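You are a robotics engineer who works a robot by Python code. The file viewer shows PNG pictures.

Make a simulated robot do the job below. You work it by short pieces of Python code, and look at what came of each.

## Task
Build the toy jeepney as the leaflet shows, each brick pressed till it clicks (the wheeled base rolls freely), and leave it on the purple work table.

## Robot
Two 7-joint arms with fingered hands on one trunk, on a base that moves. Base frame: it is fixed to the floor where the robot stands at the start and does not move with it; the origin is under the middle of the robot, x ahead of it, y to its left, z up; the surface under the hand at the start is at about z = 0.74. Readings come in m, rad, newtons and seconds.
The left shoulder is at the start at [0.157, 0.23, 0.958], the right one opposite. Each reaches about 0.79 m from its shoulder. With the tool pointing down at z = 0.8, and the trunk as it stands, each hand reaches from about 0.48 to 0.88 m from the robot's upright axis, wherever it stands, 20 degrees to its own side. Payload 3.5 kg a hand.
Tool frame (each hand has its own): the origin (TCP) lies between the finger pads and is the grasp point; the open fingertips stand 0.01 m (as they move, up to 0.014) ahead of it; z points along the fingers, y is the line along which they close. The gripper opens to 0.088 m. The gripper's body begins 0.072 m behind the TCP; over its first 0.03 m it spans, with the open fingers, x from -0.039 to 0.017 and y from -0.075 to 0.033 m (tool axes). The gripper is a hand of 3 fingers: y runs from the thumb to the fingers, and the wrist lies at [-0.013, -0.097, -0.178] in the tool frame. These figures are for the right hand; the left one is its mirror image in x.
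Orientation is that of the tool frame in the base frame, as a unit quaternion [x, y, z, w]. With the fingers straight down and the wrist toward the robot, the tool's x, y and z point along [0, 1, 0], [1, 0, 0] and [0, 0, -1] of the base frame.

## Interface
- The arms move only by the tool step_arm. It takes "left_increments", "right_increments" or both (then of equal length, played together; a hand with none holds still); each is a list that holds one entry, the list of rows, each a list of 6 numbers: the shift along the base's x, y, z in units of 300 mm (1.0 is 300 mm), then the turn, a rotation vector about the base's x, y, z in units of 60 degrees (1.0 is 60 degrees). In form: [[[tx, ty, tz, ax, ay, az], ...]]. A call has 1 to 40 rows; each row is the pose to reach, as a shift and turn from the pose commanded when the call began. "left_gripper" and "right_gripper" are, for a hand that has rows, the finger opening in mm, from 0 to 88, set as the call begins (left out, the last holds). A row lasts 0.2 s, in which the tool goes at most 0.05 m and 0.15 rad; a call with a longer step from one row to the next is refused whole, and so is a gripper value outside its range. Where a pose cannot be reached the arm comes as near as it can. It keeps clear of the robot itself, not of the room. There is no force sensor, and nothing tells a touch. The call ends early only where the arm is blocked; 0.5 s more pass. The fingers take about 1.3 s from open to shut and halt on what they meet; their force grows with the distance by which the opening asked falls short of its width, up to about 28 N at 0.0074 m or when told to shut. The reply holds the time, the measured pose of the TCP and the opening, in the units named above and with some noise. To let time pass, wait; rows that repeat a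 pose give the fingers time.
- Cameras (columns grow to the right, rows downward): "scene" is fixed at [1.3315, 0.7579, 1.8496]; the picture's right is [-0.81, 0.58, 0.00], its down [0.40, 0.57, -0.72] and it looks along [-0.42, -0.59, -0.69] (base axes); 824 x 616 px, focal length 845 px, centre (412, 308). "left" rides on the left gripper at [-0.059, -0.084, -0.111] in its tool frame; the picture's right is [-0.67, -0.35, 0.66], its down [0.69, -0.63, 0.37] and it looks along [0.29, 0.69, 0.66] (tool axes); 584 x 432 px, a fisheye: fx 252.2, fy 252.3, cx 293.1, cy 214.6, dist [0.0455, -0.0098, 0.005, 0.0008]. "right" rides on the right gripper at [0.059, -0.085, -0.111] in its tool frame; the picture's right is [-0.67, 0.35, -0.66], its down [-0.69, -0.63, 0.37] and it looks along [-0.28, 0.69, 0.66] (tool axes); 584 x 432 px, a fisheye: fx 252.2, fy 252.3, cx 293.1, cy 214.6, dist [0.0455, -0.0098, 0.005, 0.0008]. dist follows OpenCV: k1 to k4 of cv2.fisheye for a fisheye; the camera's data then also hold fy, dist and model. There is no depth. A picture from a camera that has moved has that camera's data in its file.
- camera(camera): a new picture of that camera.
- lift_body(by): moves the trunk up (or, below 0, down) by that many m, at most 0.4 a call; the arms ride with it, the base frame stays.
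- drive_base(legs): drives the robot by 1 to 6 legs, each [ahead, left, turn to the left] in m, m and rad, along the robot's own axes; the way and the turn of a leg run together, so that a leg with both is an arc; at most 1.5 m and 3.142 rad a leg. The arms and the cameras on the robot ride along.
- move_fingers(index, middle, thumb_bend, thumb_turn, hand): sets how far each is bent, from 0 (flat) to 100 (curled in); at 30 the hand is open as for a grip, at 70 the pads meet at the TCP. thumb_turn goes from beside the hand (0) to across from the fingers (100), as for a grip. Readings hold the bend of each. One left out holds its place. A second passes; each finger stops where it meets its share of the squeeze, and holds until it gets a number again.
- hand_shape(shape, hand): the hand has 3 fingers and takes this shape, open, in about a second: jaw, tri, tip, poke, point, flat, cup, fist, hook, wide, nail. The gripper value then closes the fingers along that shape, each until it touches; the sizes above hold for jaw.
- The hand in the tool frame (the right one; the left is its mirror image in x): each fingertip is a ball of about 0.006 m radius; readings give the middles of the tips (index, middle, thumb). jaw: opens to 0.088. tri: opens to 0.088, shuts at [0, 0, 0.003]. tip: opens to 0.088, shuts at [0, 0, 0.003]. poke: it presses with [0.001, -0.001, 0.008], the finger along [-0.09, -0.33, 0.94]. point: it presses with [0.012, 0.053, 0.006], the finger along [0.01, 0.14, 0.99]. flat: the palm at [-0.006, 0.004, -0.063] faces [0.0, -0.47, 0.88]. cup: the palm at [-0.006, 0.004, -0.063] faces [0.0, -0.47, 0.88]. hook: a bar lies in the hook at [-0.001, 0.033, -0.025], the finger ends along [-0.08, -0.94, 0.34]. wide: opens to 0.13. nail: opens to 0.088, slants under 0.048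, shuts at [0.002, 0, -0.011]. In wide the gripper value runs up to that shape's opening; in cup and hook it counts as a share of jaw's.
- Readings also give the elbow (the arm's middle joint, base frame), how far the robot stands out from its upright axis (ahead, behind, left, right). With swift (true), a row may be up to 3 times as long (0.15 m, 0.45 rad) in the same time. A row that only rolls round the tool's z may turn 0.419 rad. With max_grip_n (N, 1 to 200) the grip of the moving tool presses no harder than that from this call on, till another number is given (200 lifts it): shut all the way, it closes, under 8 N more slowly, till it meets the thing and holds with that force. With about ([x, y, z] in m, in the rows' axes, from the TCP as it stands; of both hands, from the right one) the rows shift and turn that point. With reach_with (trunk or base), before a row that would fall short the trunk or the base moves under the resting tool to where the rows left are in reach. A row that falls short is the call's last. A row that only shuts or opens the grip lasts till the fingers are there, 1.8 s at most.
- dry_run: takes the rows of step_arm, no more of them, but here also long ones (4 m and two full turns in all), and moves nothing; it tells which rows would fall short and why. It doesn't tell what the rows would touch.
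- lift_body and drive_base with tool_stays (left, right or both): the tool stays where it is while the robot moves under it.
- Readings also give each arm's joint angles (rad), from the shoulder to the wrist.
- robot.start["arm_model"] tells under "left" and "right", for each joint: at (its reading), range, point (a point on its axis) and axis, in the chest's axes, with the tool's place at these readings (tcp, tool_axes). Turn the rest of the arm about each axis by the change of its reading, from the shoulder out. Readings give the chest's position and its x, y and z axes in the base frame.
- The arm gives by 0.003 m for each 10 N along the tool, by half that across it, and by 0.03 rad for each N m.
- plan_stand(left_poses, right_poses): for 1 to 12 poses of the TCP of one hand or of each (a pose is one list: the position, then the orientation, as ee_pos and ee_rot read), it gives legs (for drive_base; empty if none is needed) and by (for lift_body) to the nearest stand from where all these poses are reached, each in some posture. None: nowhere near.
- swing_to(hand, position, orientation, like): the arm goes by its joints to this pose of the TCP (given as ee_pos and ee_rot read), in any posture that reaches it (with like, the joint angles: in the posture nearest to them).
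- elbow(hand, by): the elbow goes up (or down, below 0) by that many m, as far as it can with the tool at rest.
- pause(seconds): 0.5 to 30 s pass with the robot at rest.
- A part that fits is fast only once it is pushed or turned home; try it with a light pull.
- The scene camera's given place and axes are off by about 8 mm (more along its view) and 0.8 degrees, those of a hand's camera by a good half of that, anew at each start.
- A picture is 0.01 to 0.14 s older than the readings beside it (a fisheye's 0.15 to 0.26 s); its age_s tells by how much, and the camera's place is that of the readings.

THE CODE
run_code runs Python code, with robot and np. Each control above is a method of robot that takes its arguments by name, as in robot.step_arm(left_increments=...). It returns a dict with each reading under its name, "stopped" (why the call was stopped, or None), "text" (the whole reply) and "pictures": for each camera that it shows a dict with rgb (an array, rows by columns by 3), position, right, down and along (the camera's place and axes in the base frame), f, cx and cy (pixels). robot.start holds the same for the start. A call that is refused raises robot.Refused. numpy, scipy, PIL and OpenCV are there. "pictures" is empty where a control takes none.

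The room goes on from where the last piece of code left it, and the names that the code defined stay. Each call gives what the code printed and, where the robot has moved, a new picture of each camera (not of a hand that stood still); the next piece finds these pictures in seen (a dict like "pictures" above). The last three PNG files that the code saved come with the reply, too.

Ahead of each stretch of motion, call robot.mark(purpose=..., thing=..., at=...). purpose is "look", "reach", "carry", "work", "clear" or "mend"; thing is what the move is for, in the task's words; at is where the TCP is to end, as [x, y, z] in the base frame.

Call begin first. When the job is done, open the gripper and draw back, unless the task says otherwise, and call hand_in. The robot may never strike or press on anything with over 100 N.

Request:
begin()

```text
The code runs in /workdir/runs/start0.
clock: 0.0
left_ee_pos: [0.5236, 0.15, 1.0584]
left_ee_rot: [0.707, 0.707, 0.0, -0.001]
left_grip_width: 0.0877
left_shape: jaw
left_bend: [30.0, 30.0, 30.0, 97.0]
left_fingertips: [[-0.0045, 0.0494, 0.0018], [0.0094, 0.0499, 0.0029], [0.0008, -0.0505, 0.0005]]
left_joint angles: [2.466, 1.278, -1.122, 1.885, 2.416, -2.199, 1.943]
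left_elbow: [0.3483, 0.4057, 1.1103]
right_ee_pos: [0.4852, -0.2815, 1.0305]
right_ee_rot: [0.707, 0.707, 0.0, -0.001]
right_grip_width: 0.0875
right_shape: jaw
right_bend: [30.0, 30.0, 30.0, 97.0]
right_fingertips: [[0.0047, 0.0492, 0.0031], [-0.0087, 0.0496, 0.0032], [0.0001, -0.0498, 0.0009]]
right_joint angles: [1.976, 1.688, -0.628, 2.066, -2.217, 2.211, -3.005]
right_elbow: [0.2675, -0.4959, 1.0504]
trunk travel left (down, up): [-0.05, 0.405]
robot x, y, heading: [0.0006, 0.0016, -0.003]
stands out: [0.588, 0.247, 0.475, 0.566]
chest position: [0.0996, -0.0005, 0.948]
chest axes: [[0.908, 0.0002, -0.419], [0.0, 1.0, 0.0005], [0.419, -0.0004, 0.908]]
at 0 s; pictures: scene, right, left
```

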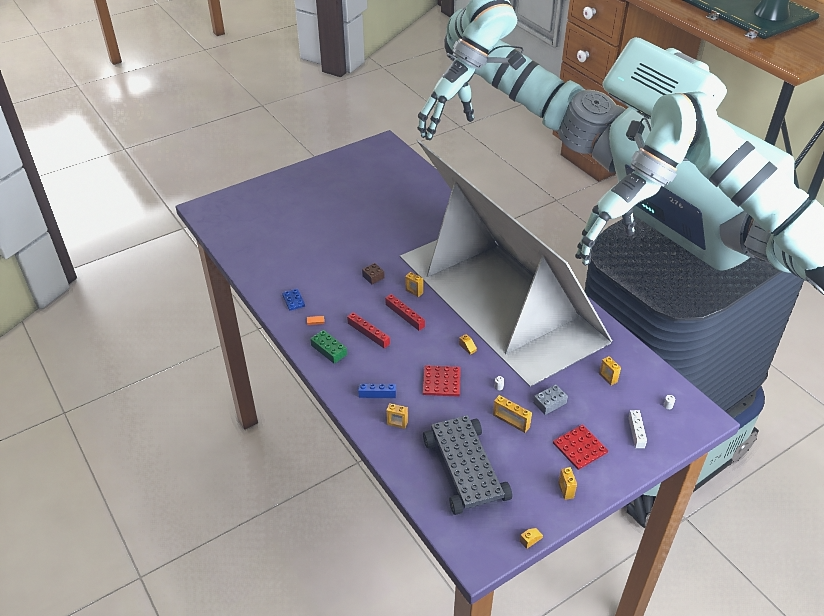

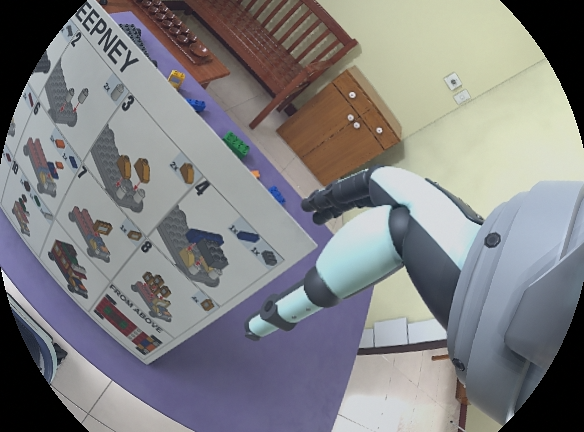

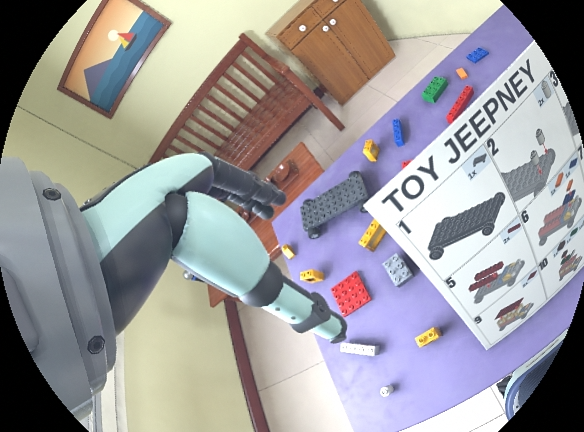

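```python
import numpy as np, cv2, json
from PIL import Image
print(robot.start.keys())
for k,v in robot.start.items():
    if k not in('pictures','text'): print(k, v)
for k,p in robot.start['pictures'].items():
    print(k,{a:(b if a!='rgb' else b.shape) for a,b in p.items()})
print([m for m in dir(robot) if not m.startswith('_')])
im=robot.start['pictures']['scene']['rgb']
Image.fromarray(im[230:580,260:720]).resize((1380,1050),Image.LANCZOS).save('a.png')
```

```text
dict_keys(['stopped', 'text', 'clock', 'left_ee_pos', 'left_ee_rot', 'left_grip_width', 'left_shape', 'left_bend', 'left_fingertips', 'left_joint angles', 'left_elbow', 'right_ee_pos', 'right_ee_rot', 'right_grip_width', 'right_shape', 'right_bend', 'right_fingertips', 'right_joint angles', 'right_elbow', 'trunk travel left (down, up)', 'robot x, y, heading', 'stands out', 'chest position', 'chest axes', 'pictures', 'arm_model'])
stopped None
clock 0.0
left_ee_pos [0.5236, 0.15, 1.0584]
left_ee_rot [0.707, 0.707, 0.0, -0.001]
left_grip_width 0.0877
left_shape jaw
left_bend [30.0, 30.0, 30.0, 97.0]
left_fingertips [[-0.0045, 0.0494, 0.0018], [0.0094, 0.0499, 0.0029], [0.0008, -0.0505, 0.0005]]
left_joint angles [2.466, 1.278, -1.122, 1.885, 2.416, -2.199, 1.943]
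left_elbow [0.3483, 0.4057, 1.1103]
right_ee_pos [0.4852, -0.2815, 1.0305]
right_ee_rot [0.707, 0.707, 0.0, -0.001]
right_grip_width 0.0875
right_shape jaw
right_bend [30.0, 30.0, 30.0, 97.0]
right_fingertips [[0.0047, 0.0492, 0.0031], [-0.0087, 0.0496, 0.0032], [0.0001, -0.0498, 0.0009]]
right_joint angles [1.976, 1.688, -0.628, 2.066, -2.217, 2.211, -3.005]
right_elbow [0.2675, -0.4959, 1.0504]
trunk travel left (down, up) [-0.05, 0.405]
robot x, y, heading [0.0006, 0.0016, -0.003]
stands out [0.588, 0.247, 0.475, 0.566]
chest position [0.0996, -0.0005, 0.948]
chest axes [[0.908, 0.0002, -0.419], [0.0, 1.0, 0.0005], [0.419, -0.0004, 0.908]]
arm_model {'left': {'at': [2.4658, 1.27776, -1.1226, 1.88443, 2.41588, -2.19911, 1.94325], 'range': [[-1.15192, 2.96706], [-0.40143, 2.56563], [-2.56563, 2.56563], [0.03491, 2.51327], [-2.86234, 2.86234], [-2.86234, 2.86234], [-3.00197, 3.00197]], 'point': [[0.0352, 0.1735, -0.0003], [0.0475, 0.2304, 0.0336], [0.0788, 0.2903, 0.0935], [0.1555, 0.409, 0.2525], [0.1673, 0.3382, 0.3161], [0.1699, 0.1628, 0.3999], [0.2184, 0.1628, 0.3741]], 'axis': [[0.0012, -0.9555, -0.2951], [-0.7831, -0.1844, 0.594], [-0.3466, -0.6636, -0.663], [0.9295, -0.148, -0.3378], [-0.013, 0.9023, -0.431], [-0.8204, 0.3144, -0.4776], [-0.8829, 0.0004, 0.4695]], 'slides': [False, False, False, False, False, False, False], 'tcp': [0.3328, 0.15, 0.2797], 'tool_axes': [[-0.0001, 1.0, -0.0011], [0.9063, 0.0006, 0.4226], [0.4225, -0.0009, -0.9063]]}, 'right': {'at': [1.97501, 1.68843, -0.62797, 2.06699, -2.21727, 2.21098, -3.00616], 'range': [[-1.15192, 2.96706], [-0.40143, 2.56563], [-2.56563, 2.56563], [0.03491, 2.51327], [-2.86234, 2.86234], [-2.86234, 2.86234], [-3.00197, 3.00197]], 'point': [[0.0351, -0.1726, -0.0001], [0.0533, -0.2317, 0.0265], [0.0682, -0.3147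, 0.059], [0.1089, -0.497, 0.1608], [0.1256, -0.4437, 0.2388], [0.146, -0.2922, 0.3588], [0.1946, -0.2922, 0.333]], 'axis': [[-0.0016, -0.9552, 0.2959], [0.3975, -0.2722, -0.8763], [0.1648, -0.9183, 0.36], [-0.964, -0.0727, 0.2558], [0.1051, 0.7794, 0.6177], [0.3866, 0.8579, -0.3385], [0.8826, -0.0001, -0.4701]], 'slides': [False, False, False, False, False, False, False], 'tcp': [0.3089, -0.2795, 0.2385], 'tool_axes': [[0.0, 1.0, -0.0003], [0.9066, 0.0001, 0.422], [0.422, -0.0003, -0.9066]]}}
scene {'position': array([1.3315, 0.7579, 1.8496]), 'right': array([-0.8139,  0.581 ,  0.    ]), 'down': array([ 0.4036,  0.5654, -0.7193]), 'along': array([-0.4179, -0.5854, -0.6947]), 'f': 844.6, 'cx': 412.0, 'cy': 308.0, 'age_s': 0.033, 'rgb': (616, 824, 3)}
right {'position': array([ 0.4008, -0.2222,  1.1417]), 'right': array([ 0.3501, -0.6712,  0.6534]), 'down': array([-0.6302, -0.6848, -0.3658]), 'along': array([ 0.6929, -0.2838, -0.6627]), 'f': 252.2, 'cx': 293.1, 'cy': 214.6, 'fy': 252.3, 'dist': array([ 0.0455, -0.0098,  0.005 ,  0.0008]), 'model': 'fisheye', 'age_s': 0.237, 'rgb': (432, 584, 3)}
left {'position': array([0.4393, 0.0915, 1.1686]), 'right': array([-0.3488, -0.6704, -0.655 ]), 'down': array([-0.63  ,  0.6852, -0.3656]), 'along': array([ 0.6938,  0.2851, -0.6613]), 'f': 252.2, 'cx': 293.1, 'cy': 214.6, 'fy': 252.3, 'dist': array([ 0.0455, -0.0098,  0.005 ,  0.0008]), 'model': 'fisheye', 'age_s': 0.205, 'rgb': (432, 584, 3)}
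['Refused', 'start']
at 0 s; pictures: a.png
```

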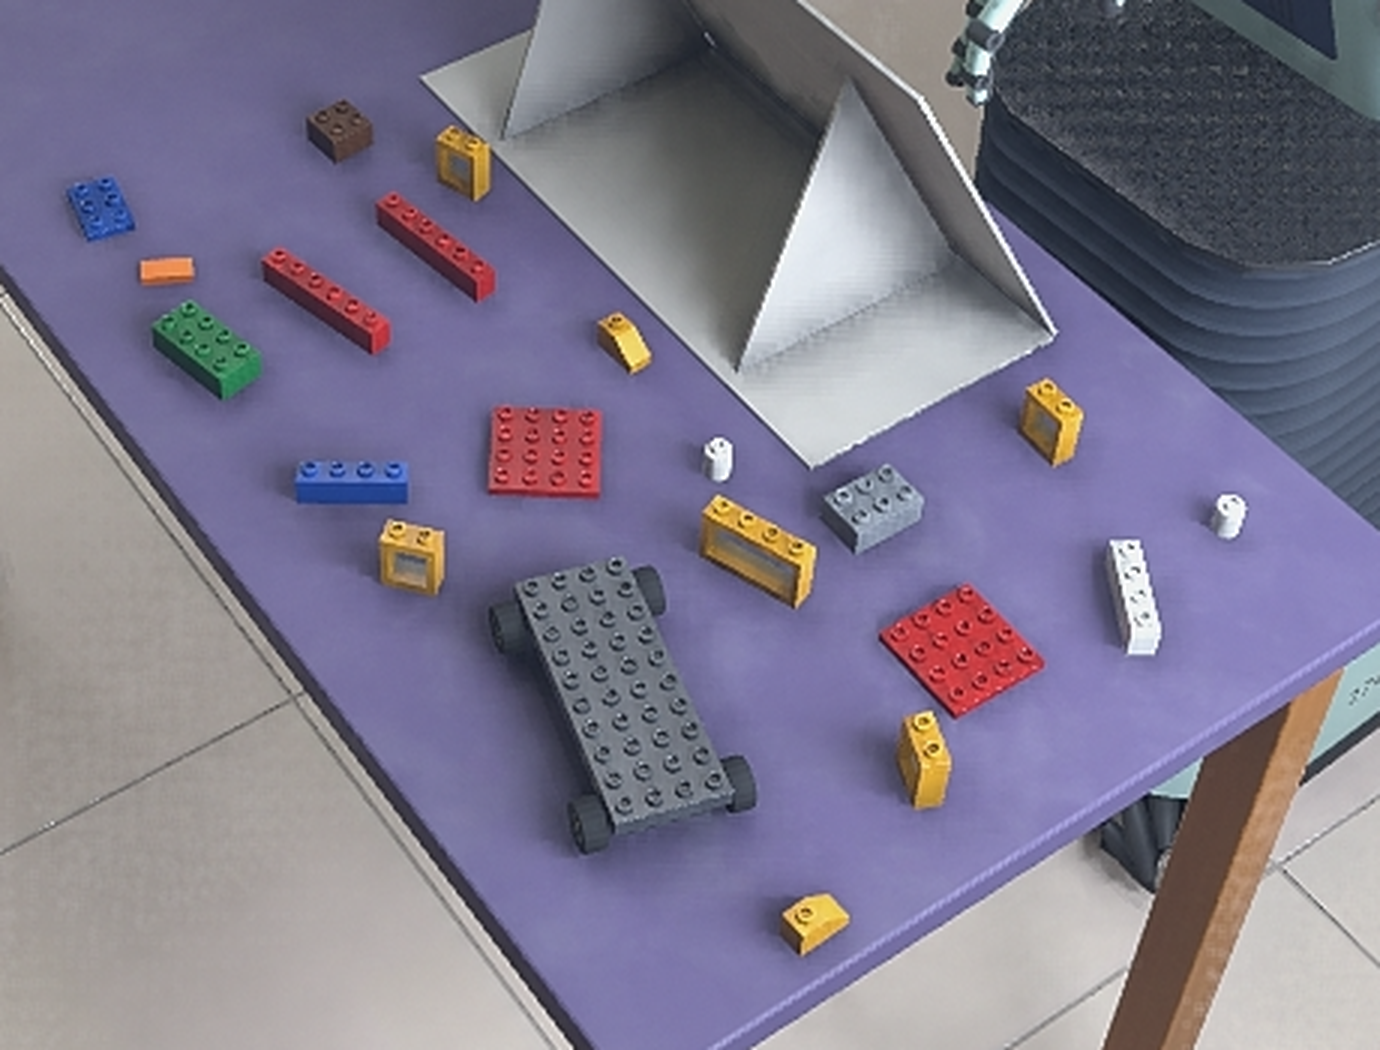

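```python
from scipy.spatial.transform import Rotation as Rot
from scipy.optimize import least_squares
def cam_R(p): return np.array([p['right'],p['down'],p['along']]).T
def project(p,X):
    X=np.asarray(X,float); sh=X.shape[:-1]; X=X.reshape(-1,3)
    c=(X-p['position'])@cam_R(p)
    if p.get('model')=='fisheye':
        r=np.hypot(c[:,0],c[:,1]); th=np.arctan2(r,c[:,2]); k=p['dist']
        td=th*(1+k[0]*th**2+k[1]*th**4+k[2]*th**6+k[3]*th**8)
        s=td/np.maximum(r,1e-12)
        uv=np.stack([p['cx']+p['f']*c[:,0]*s,p['cy']+p['fy']*c[:,1]*s],1)
    else:
        uv=np.stack([p['cx']+p['f']*c[:,0]/c[:,2],p['cy']+p['f']*c[:,1]/c[:,2]],1)
    return uv.reshape(sh+(2,))
def ray(p,uv):
    uv=np.asarray(uv,float); sh=uv.shape[:-1]; uv=uv.reshape(-1,2)
    x=(uv[:,0]-p['cx'])/p['f']; y=(uv[:,1]-p['cy'])/p.get('fy',p['f'])
    if p.get('model')=='fisheye':
        td=np.hypot(x,y); th=td.copy(); k=p['dist']
        for _ in range(12):
            f=th*(1+k[0]*th**2+k[1]*th**4+k[2]*th**6+k[3]*th**8)-td
            th-=f/(1+3*k[0]*th**2+5*k[1]*th**4+7*k[2]*th**6+9*k[3]*th**8)
        s=np.sin(th)/np.maximum(td,1e-12)
        d=np.stack([x*s,y*s,np.cos(th)],1)
    else:
        d=np.stack([x,y,np.ones_like(x)],1); d/=np.linalg.norm(d,axis=1,keepdims=True)
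    return (d@cam_R(p).T).reshape(sh+(3,))
def onz(p,uv,z):
    d=ray(p,uv); t=(z-p['position'][2])/d[...,2]
    return p['position']+d*t[...,None]
def tri(obs):
    A=np.zeros((3,3));b=np.zeros(3)
    for p,uv in obs:
        d=ray(p,uv); M=np.eye(3)-np.outer(d,d); A+=M;b+=M@p['position']
    X=np.linalg.solve(A,b)
    return X,[np.round(project(p,X)-uv,1) for p,uv in obs]
def grab(c,n=1):
    acc=None
    for i in range(n):
        p=robot.camera(camera=c)['pictures'][c]
        a=p['rgb'].astype(np.float32)
        acc=a if acc is None else acc+a
    p=dict(p); p['rgb']=np.clip(acc/n,0,255).astype(np.uint8); p['rgbf']=acc/n
    return p
def plane_view(p,O,U,V,w,h,res,interp=cv2.INTER_CUBIC):
    u,v=np.meshgrid(np.arange(w),np.arange(h))
    X=np.asarray(O)+u[...,None]*res*np.asarray(U)+v[...,None]*res*np.asarray(V)
    uv=project(p,X).astype(np.float32)
    return cv2.remap(p['rgb'],uv[...,0],uv[...,1],interp)
def save(im,n): Image.fromarray(im).save(n)
def crop(p,x0,y0,x1,y1,s,n,grid=0):
    im=cv2.resize(p['rgb'][y0:y1,x0:x1],None,fx=s,fy=s,interpolation=cv2.INTER_CUBIC)
    if grid:
        im=im.copy()
        for x in range((x0+grid-1)//grid*grid,x1,grid):
            X=int((x-x0+.5)*s); cv2.line(im,(X,0),(X,8),(255,255,0),1); cv2.putText(im,str(x),(X-10,20),0,.4,(255,255,0),1)
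        for y in range((y0+grid-1)//grid*grid,y1,grid):
            Y=int((y-y0+.5)*s); cv2.line(im,(0,Y),(8,Y),(255,255,0),1); cv2.putText(im,str(y),(10,Y+4),0,.4,(255,255,0),1)
    if n: save(im,n)
    return im
S0=grab('scene',8);L0=grab('left',8);R0=grab('right',8)
crop(L0,340,30,584,380,4,'a.png',20); crop(R0,0,0,340,380,3,'b.png',20)
for n,uv in dict(tl=(390,130),tr=(738,424),br=(473,597),bl=(177,207)).items(): print(n,onz(S0,uv,0.74))
for uv in [(400,256),(531,385),(612,341)]: print(onz(S0,uv,0.74))
print(tri([(S0,(567,263)),(L0,(364,204))]))
print(tri([(S0,(419,143)),(R0,(318,245))]))
print(tri([(S0,(612,341)),(L0,(487,349))]))
```

```text
tl [ 0.34723848 -0.71247396  0.74      ]
tr [0.38533151 0.3614726  0.74      ]
br [0.93218062 0.3451454  0.74      ]
bl [ 0.89452852 -0.7272003   0.74      ]
[ 0.59590326 -0.31425473  0.74      ]
[0.60792561 0.09822911 0.74      ]
[0.41830997 0.10434994 0.74      ]
(array([0.56769784, 0.10164382, 0.99883909]), [array([1.8, 1. ]), array([ 0.9, -3.7])])
(array([ 0.54981916, -0.31894623,  0.99122234]), [array([-1.3, -1.9]), array([-4.5, -0.6])])
(array([0.41003244, 0.10748587, 0.73657351]), [array([4.2, 0.4]), array([ 1.2, -5. ])])
at 0 s; pictures: a.png, b.png
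```

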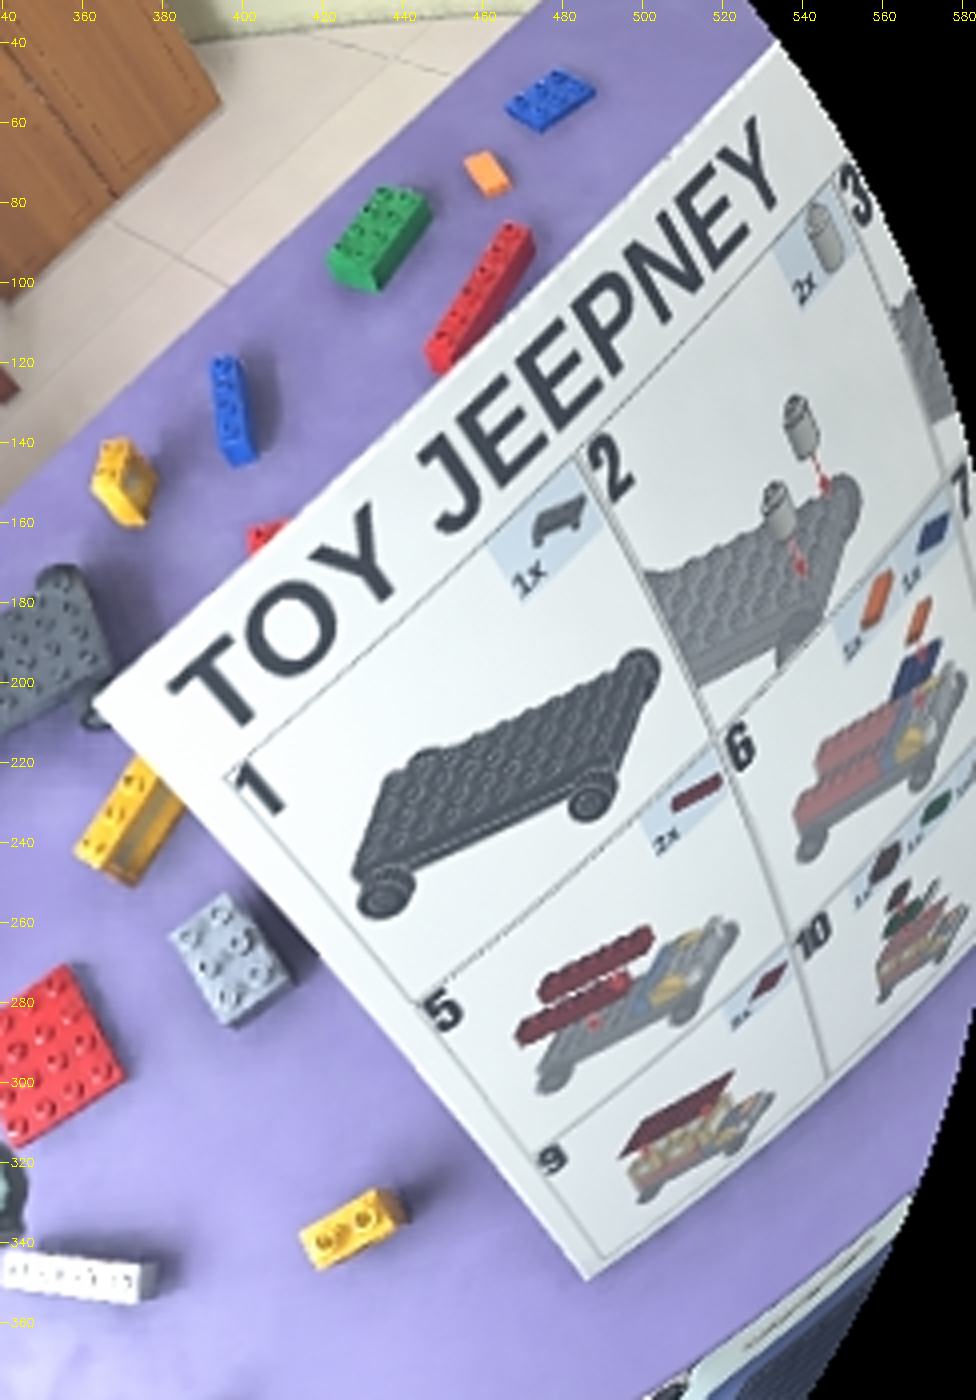

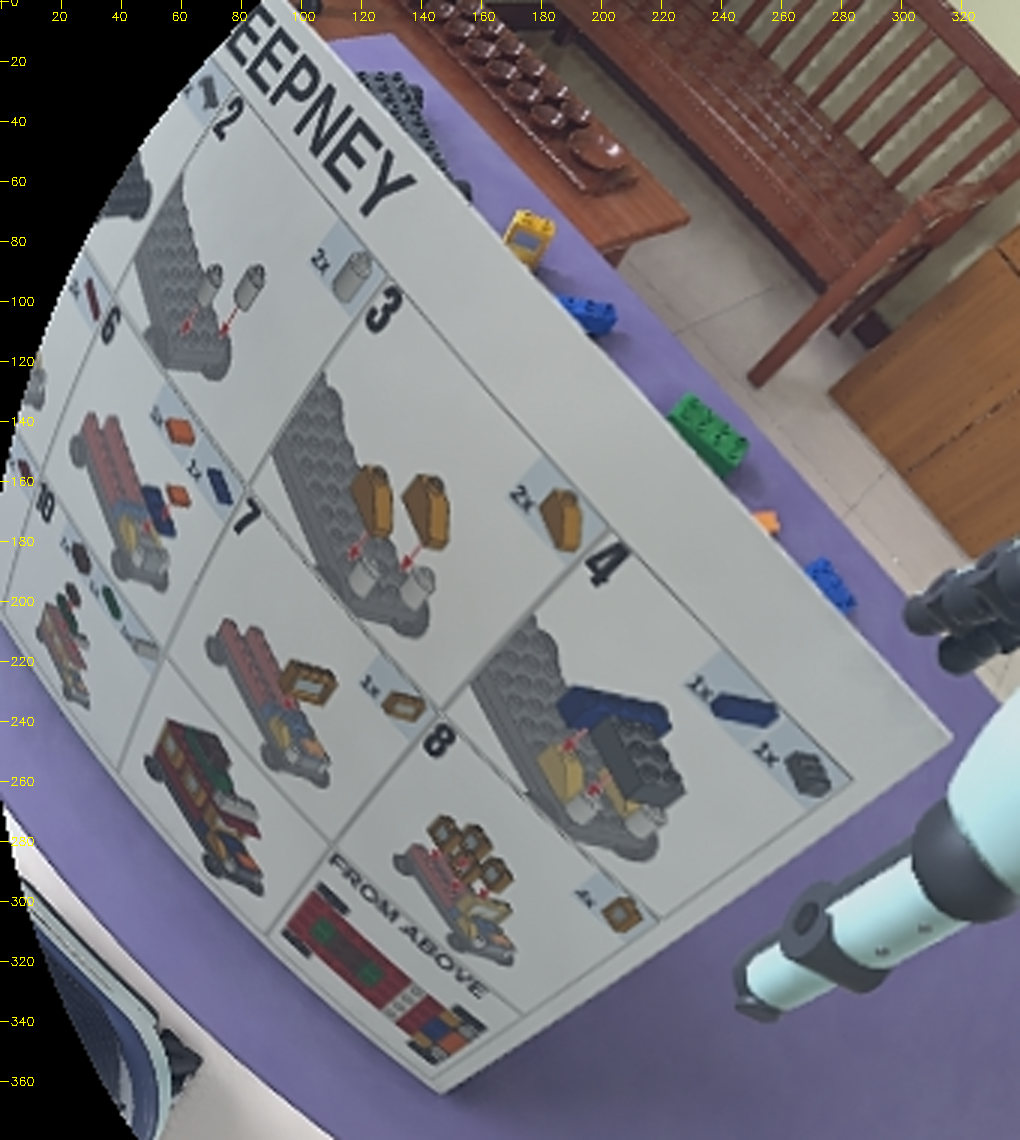

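```python
TL=np.array([0.5677,0.1016,0.996]);TR=np.array([0.5498,-0.319,0.996]);BL=np.array([0.413,0.1075,0.742])
U=(TR-TL)/np.linalg.norm(TR-TL); V=(BL-TL); V-=U*(V@U); print(np.linalg.norm(V)); V/=np.linalg.norm(V)
N=np.cross(V,U); print(U,V,N)
save(plane_view(L0,TL-0.01*U-0.01*V,U,V,1470,1070,0.0003),'a.png')
save(plane_view(R0,TL-0.01*U-0.01*V,U,V,1470,1070,0.0003),'b.png')
```

```text
0.29745996926604146
[-0.04251976 -0.99909563  0.        ] [-0.51997233  0.02212911 -0.85389641] [-0.85312417  0.03630747  0.520443  ]
at 0 s; pictures: a.png, b.png
```

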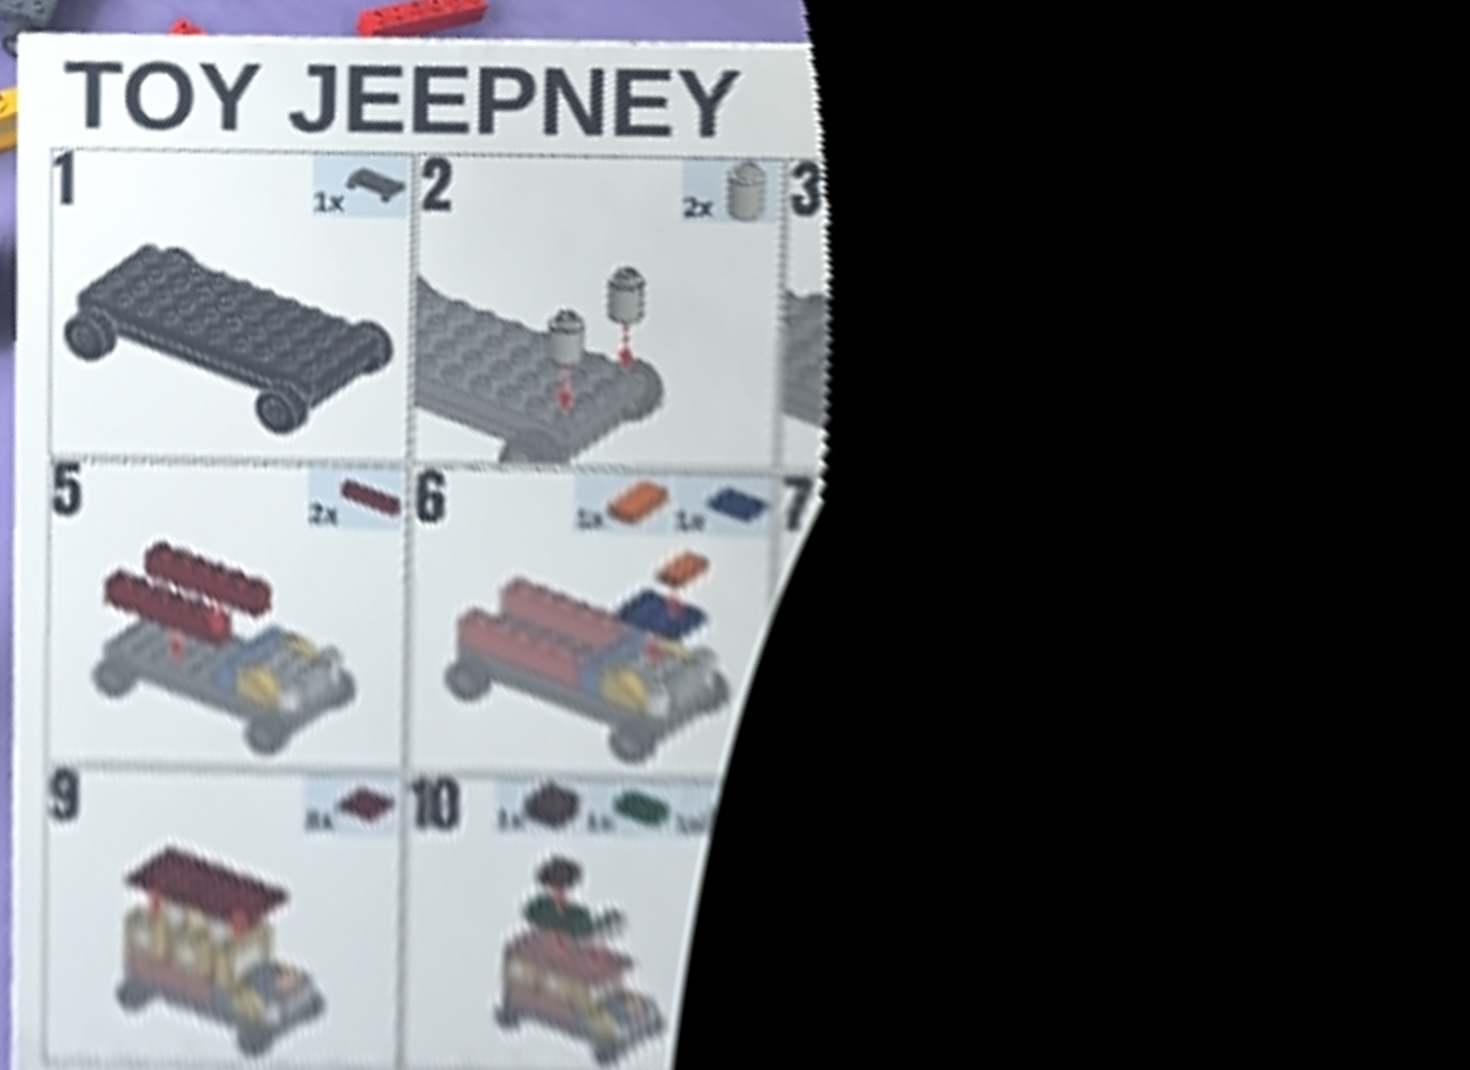

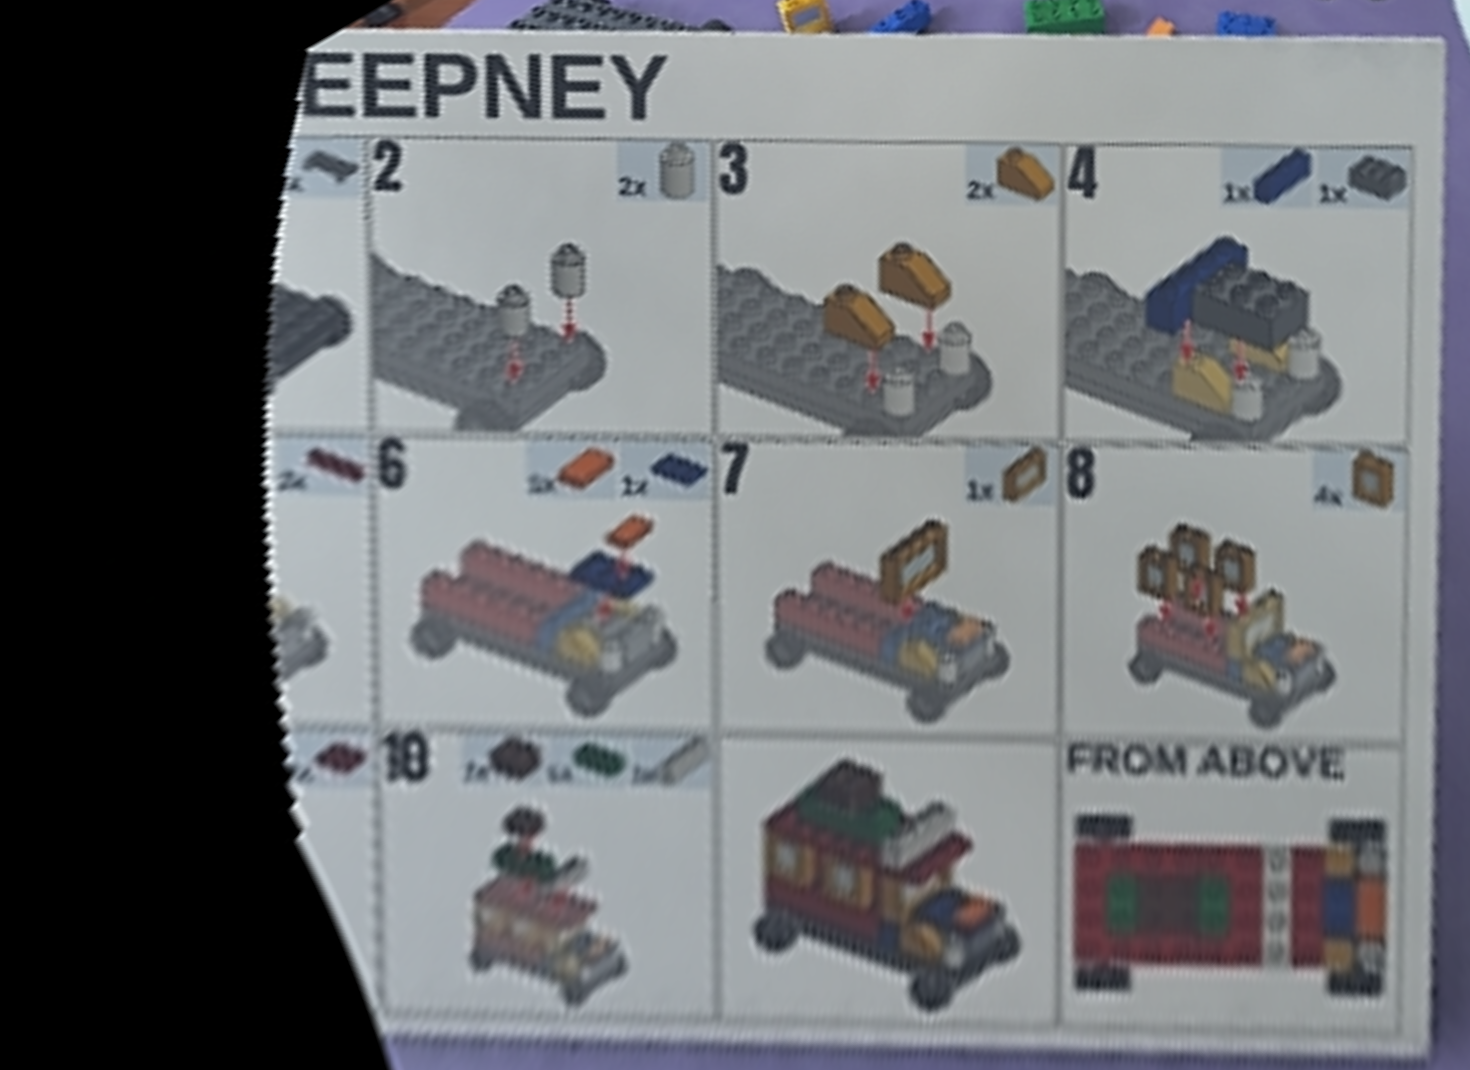

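```python
import time,os
print(os.cpu_count())
def floor_map(p,x0=3.0,y0=2.5,res=0.005,w=900,h=800,z=0):
    u,v=np.meshgrid(np.arange(w),np.arange(h))
    X=np.stack([x0-v*res,y0-u*res,np.full(u.shape,z)],-1)
    uv=project(p,X).astype(np.float32)
    im=cv2.remap(p['rgb'],uv[...,0],uv[...,1],cv2.INTER_CUBIC)
    d=X-p['position']; cs=(d@p['along'])/np.linalg.norm(d,axis=-1)
    im[cs<0.2]=0
    for x in np.arange(-1,3.01,0.5):
        Y=int((x0-x)/res); cv2.line(im,(0,Y),(w,Y),(255,255,0),1); cv2.putText(im,'x%.1f'%x,(0,Y-2),0,.4,(255,0,0),1)
    for y in np.arange(-2,2.6,0.5):
        Xx=int((y0-y)/res); cv2.line(im,(Xx,0),(Xx,h),(255,255,0),1); cv2.putText(im,'y%.1f'%y,(Xx+2,12),0,.4,(255,0,0),1)
    return im
save(np.hstack([floor_map(L0),floor_map(R0)]),'a.png')
save(floor_map(S0),'b.png')
im=plane_view(S0,[0.95,0.4,0.755],[0,-1,0],[-1,0,0],1600,1200,0.0005)
for x in np.arange(0.4,0.96,0.1):
    Y=int((0.95-x)/0.0005); cv2.line(im,(0,Y),(20,Y),(255,255,0),1); cv2.putText(im,'x%.1f'%x,(0,Y-2),0,.5,(255,255,0),1)
for y in np.arange(-0.4,0.4,0.1):
    Xx=int((0.4-y)/0.0005); cv2.line(im,(Xx,0),(Xx,20),(255,255,0),1); cv2.putText(im,'y%.1f'%y,(Xx+2,12),0,.5,(255,255,0),1)
save(im,'c.png')
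```

```text
2
at 0 s; pictures: a.png, b.png, c.png
```

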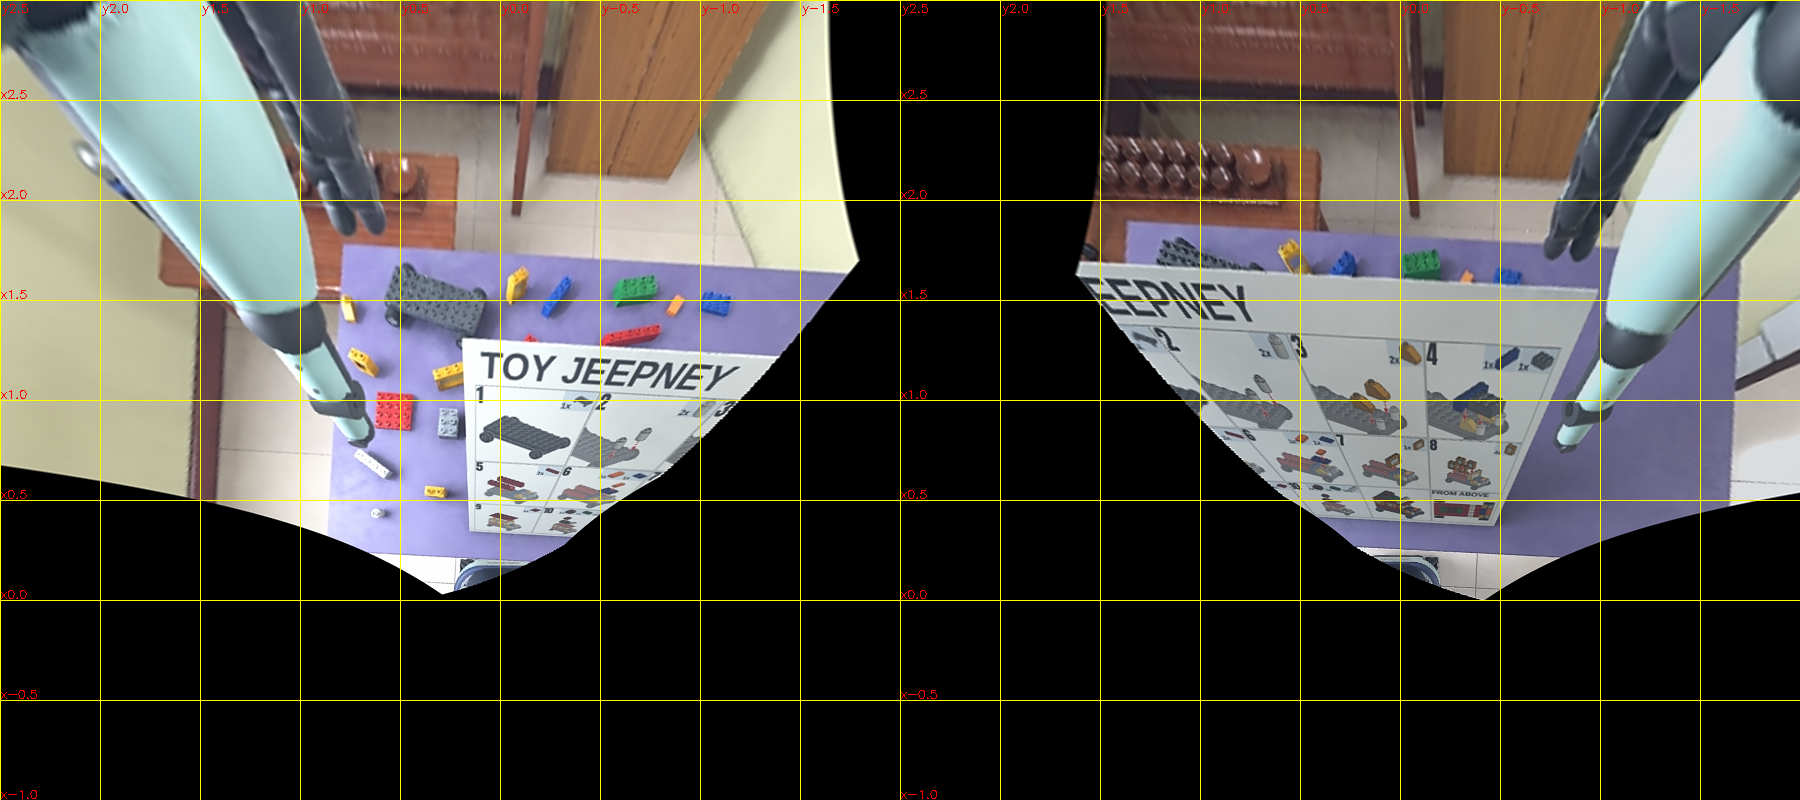

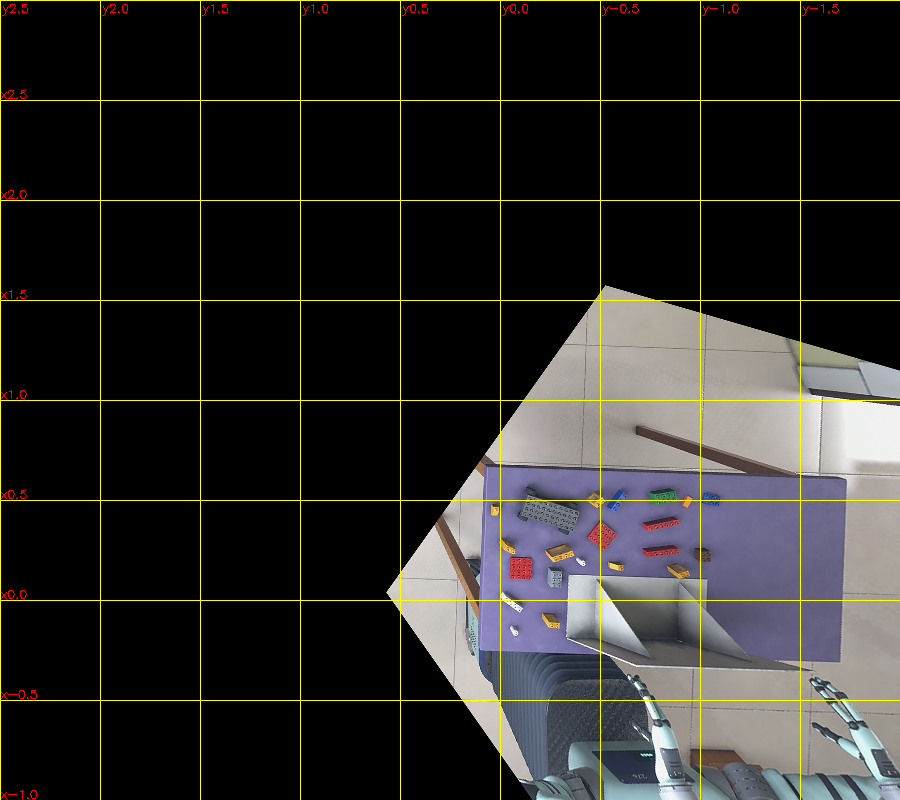

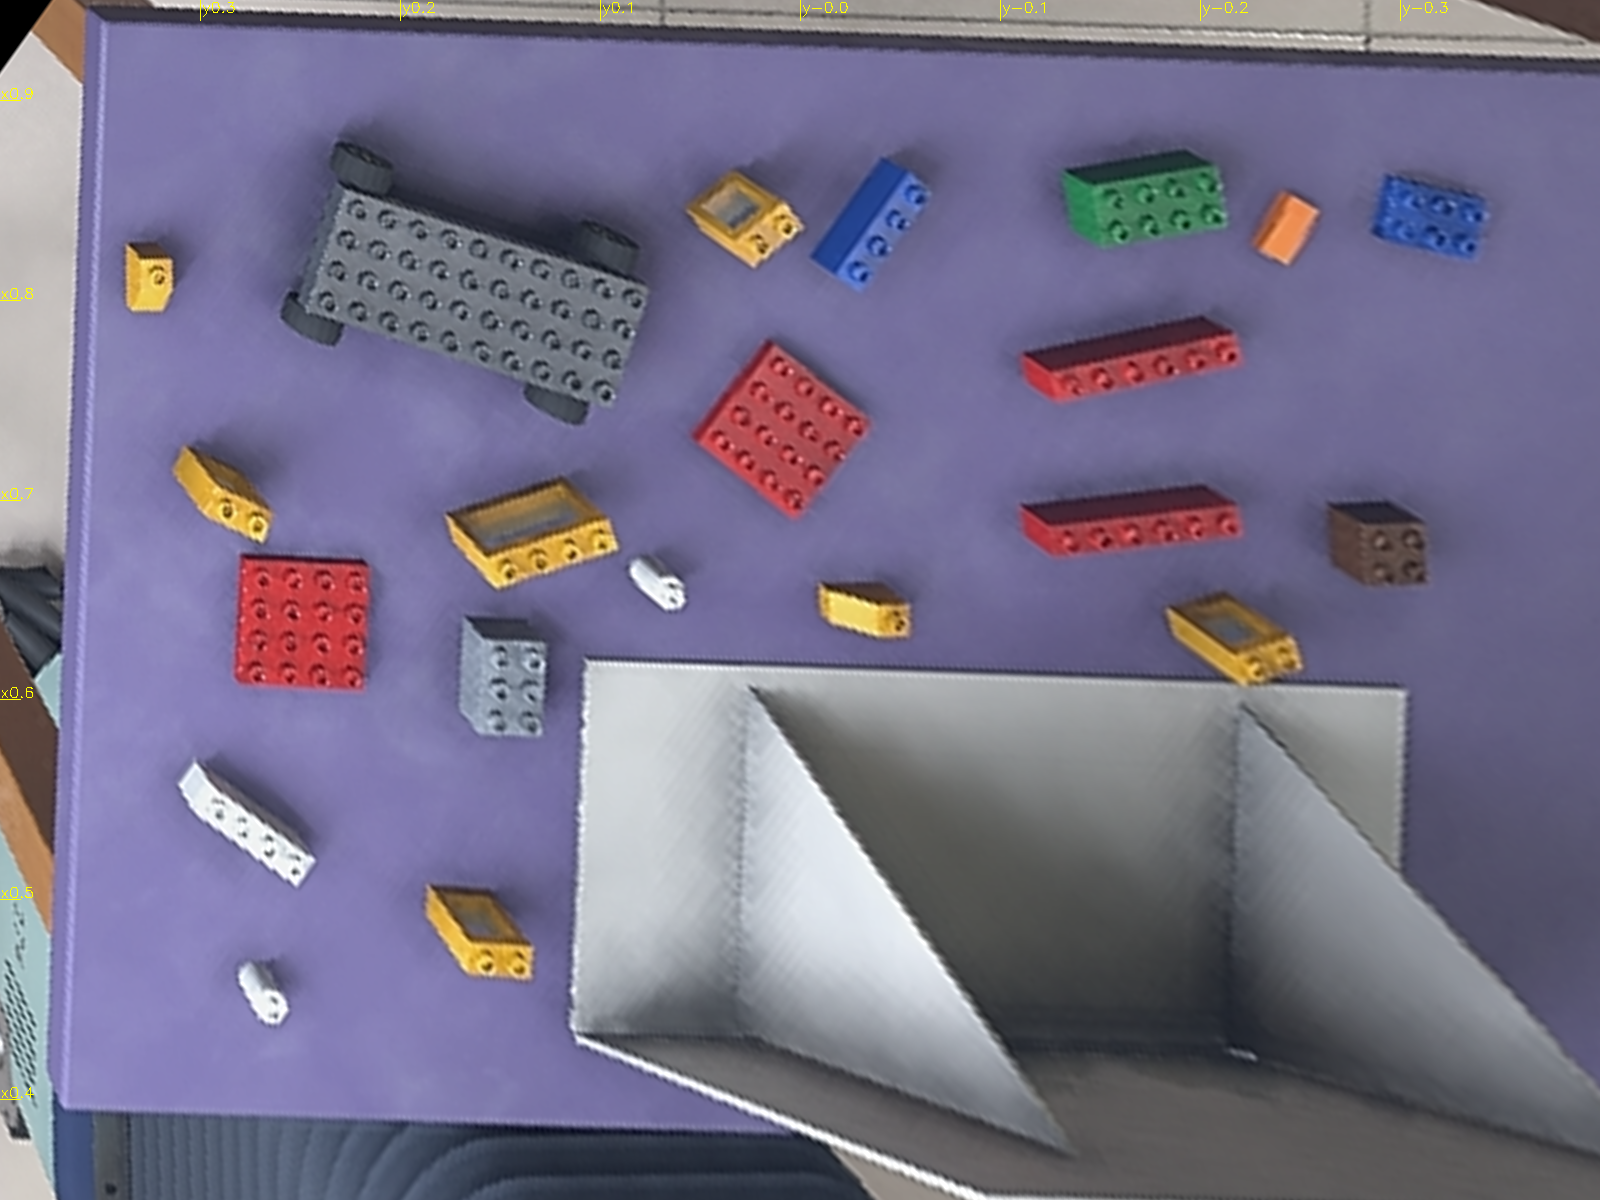

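```python
R0=grab('right',24); L0=grab('left',24)
def leaf(p,u0,v0,w,h,res=0.0001):
    im=plane_view(p,TL+(u0*0.0003-0.01)*U+(v0*0.0003-0.01)*V,U,V,int(w*0.0003/res),int(h*0.0003/res),res,cv2.INTER_LANCZOS4)
    im=im.astype(float); im=(np.clip(im/np.percentile(im,97),0,1)**0.75*255).astype(np.uint8)
    return im
save(np.hstack([leaf(R0,1090,490,290,260),leaf(R0,740,750,290,260)]),'a.png')
save(np.hstack([leaf(L0,80,810,290,260),leaf(R0,1070,770,340,260)]),'b.png')
```

```text
at 0 s; pictures: a.png, b.png
```

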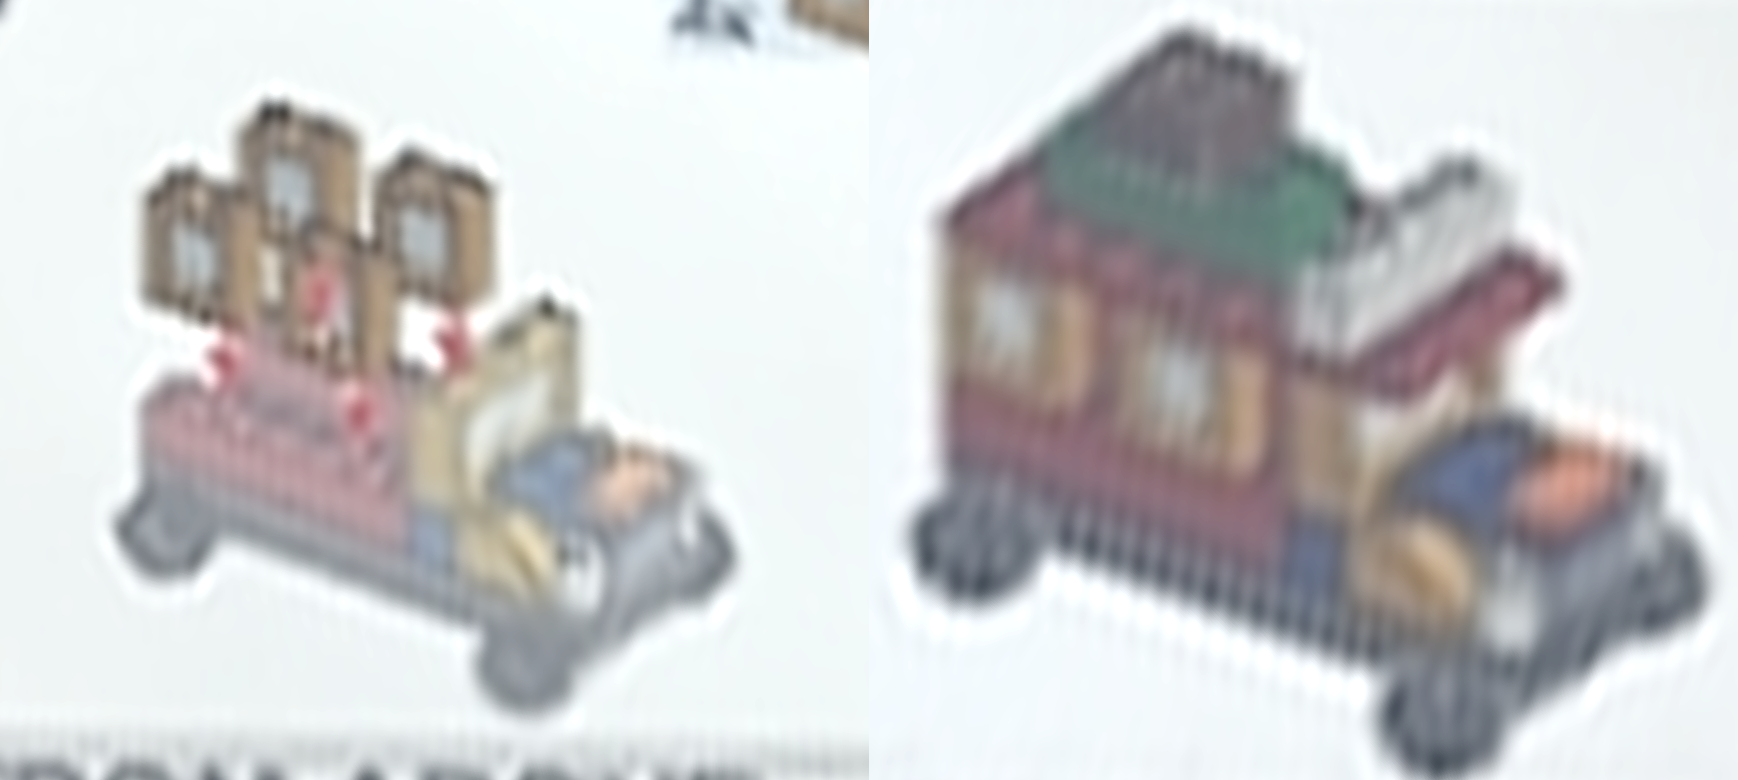

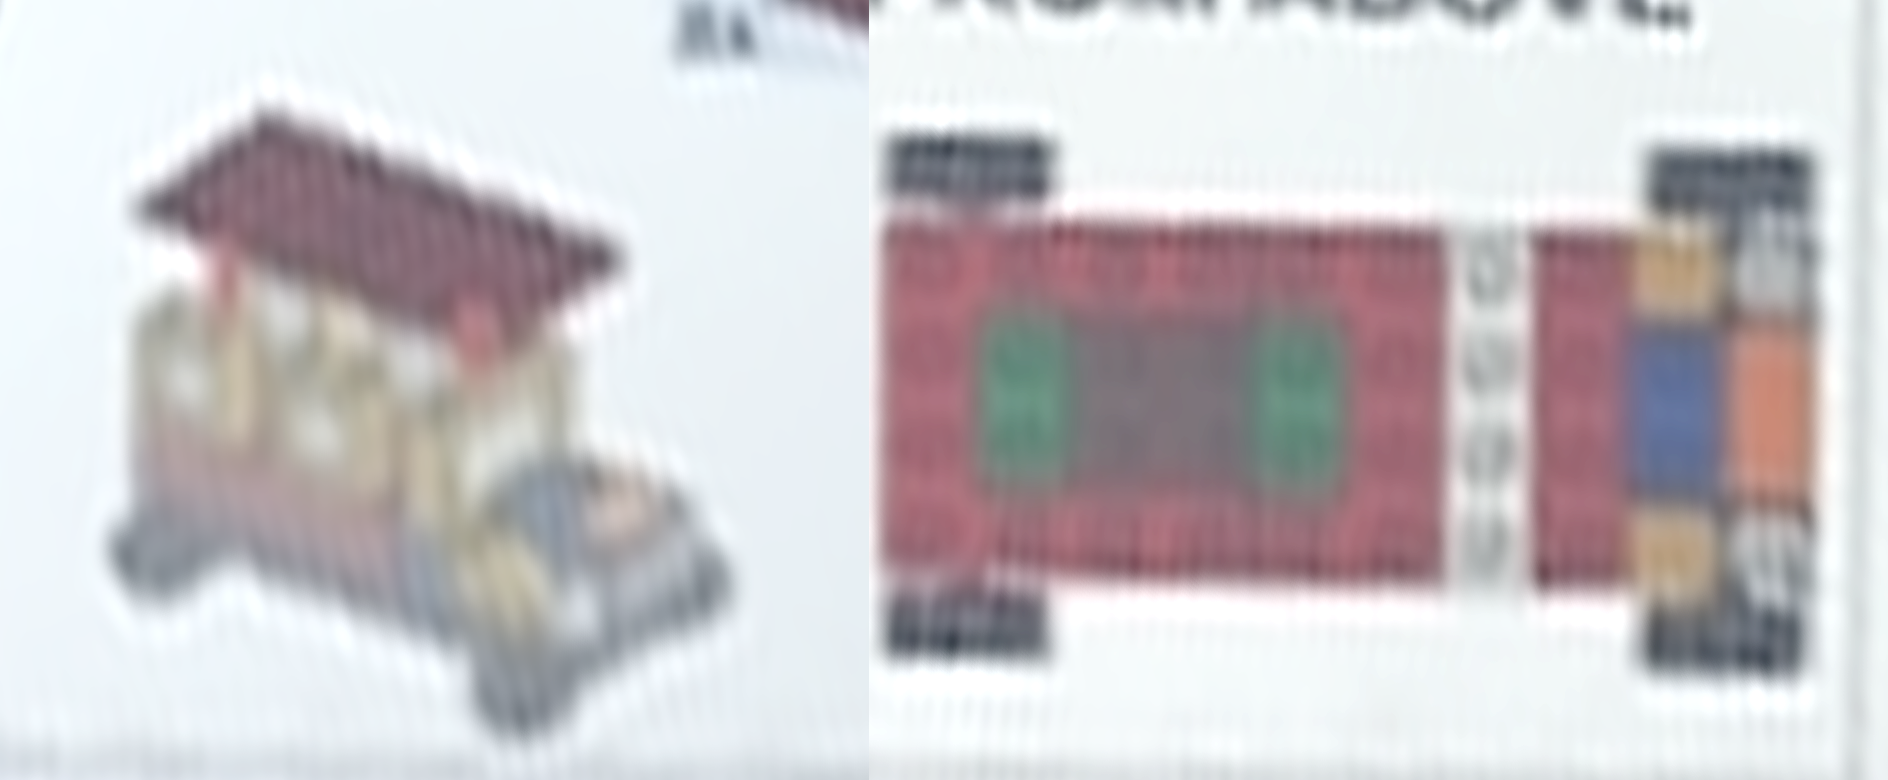

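```python
for n,uv in dict(doorR=(333,76),doorR2=(362,70),wall=(440,8),doorL=(68,283),doorL2=(25,318),wallL=(0,335),drawer=(600,181),drawer2=(562,153),leg=(251,428),leg2=(115,62),wheel=(645,524)).items(): print(n,onz(S0,uv,0.0).round(3))
save(floor_map(S0,x0=2.0,y0=1.0,w=800,h=700),'a.png')
crop(L0,200,0,420,260,5,'b.png',20)
crop(S0,560,200,824,560,3,'c.png',20)
```

```text
doorR [-0.353 -2.2    0.   ]
doorR2 [-0.486 -2.171  0.   ]
wall [-1.146 -2.472  0.   ]
doorL [ 1.061 -1.546  0.   ]
doorL2 [ 1.226 -1.464  0.   ]
wallL [ 1.311 -1.435  0.   ]
drawer [-0.749 -0.948  0.   ]
drawer2 [-0.761 -1.168  0.   ]
leg [ 0.855 -0.671  0.   ]
leg2 [ 0.381 -2.88   0.   ]
wheel [0.196 0.167 0.   ]
at 0 s; pictures: a.png, b.png, c.png
```

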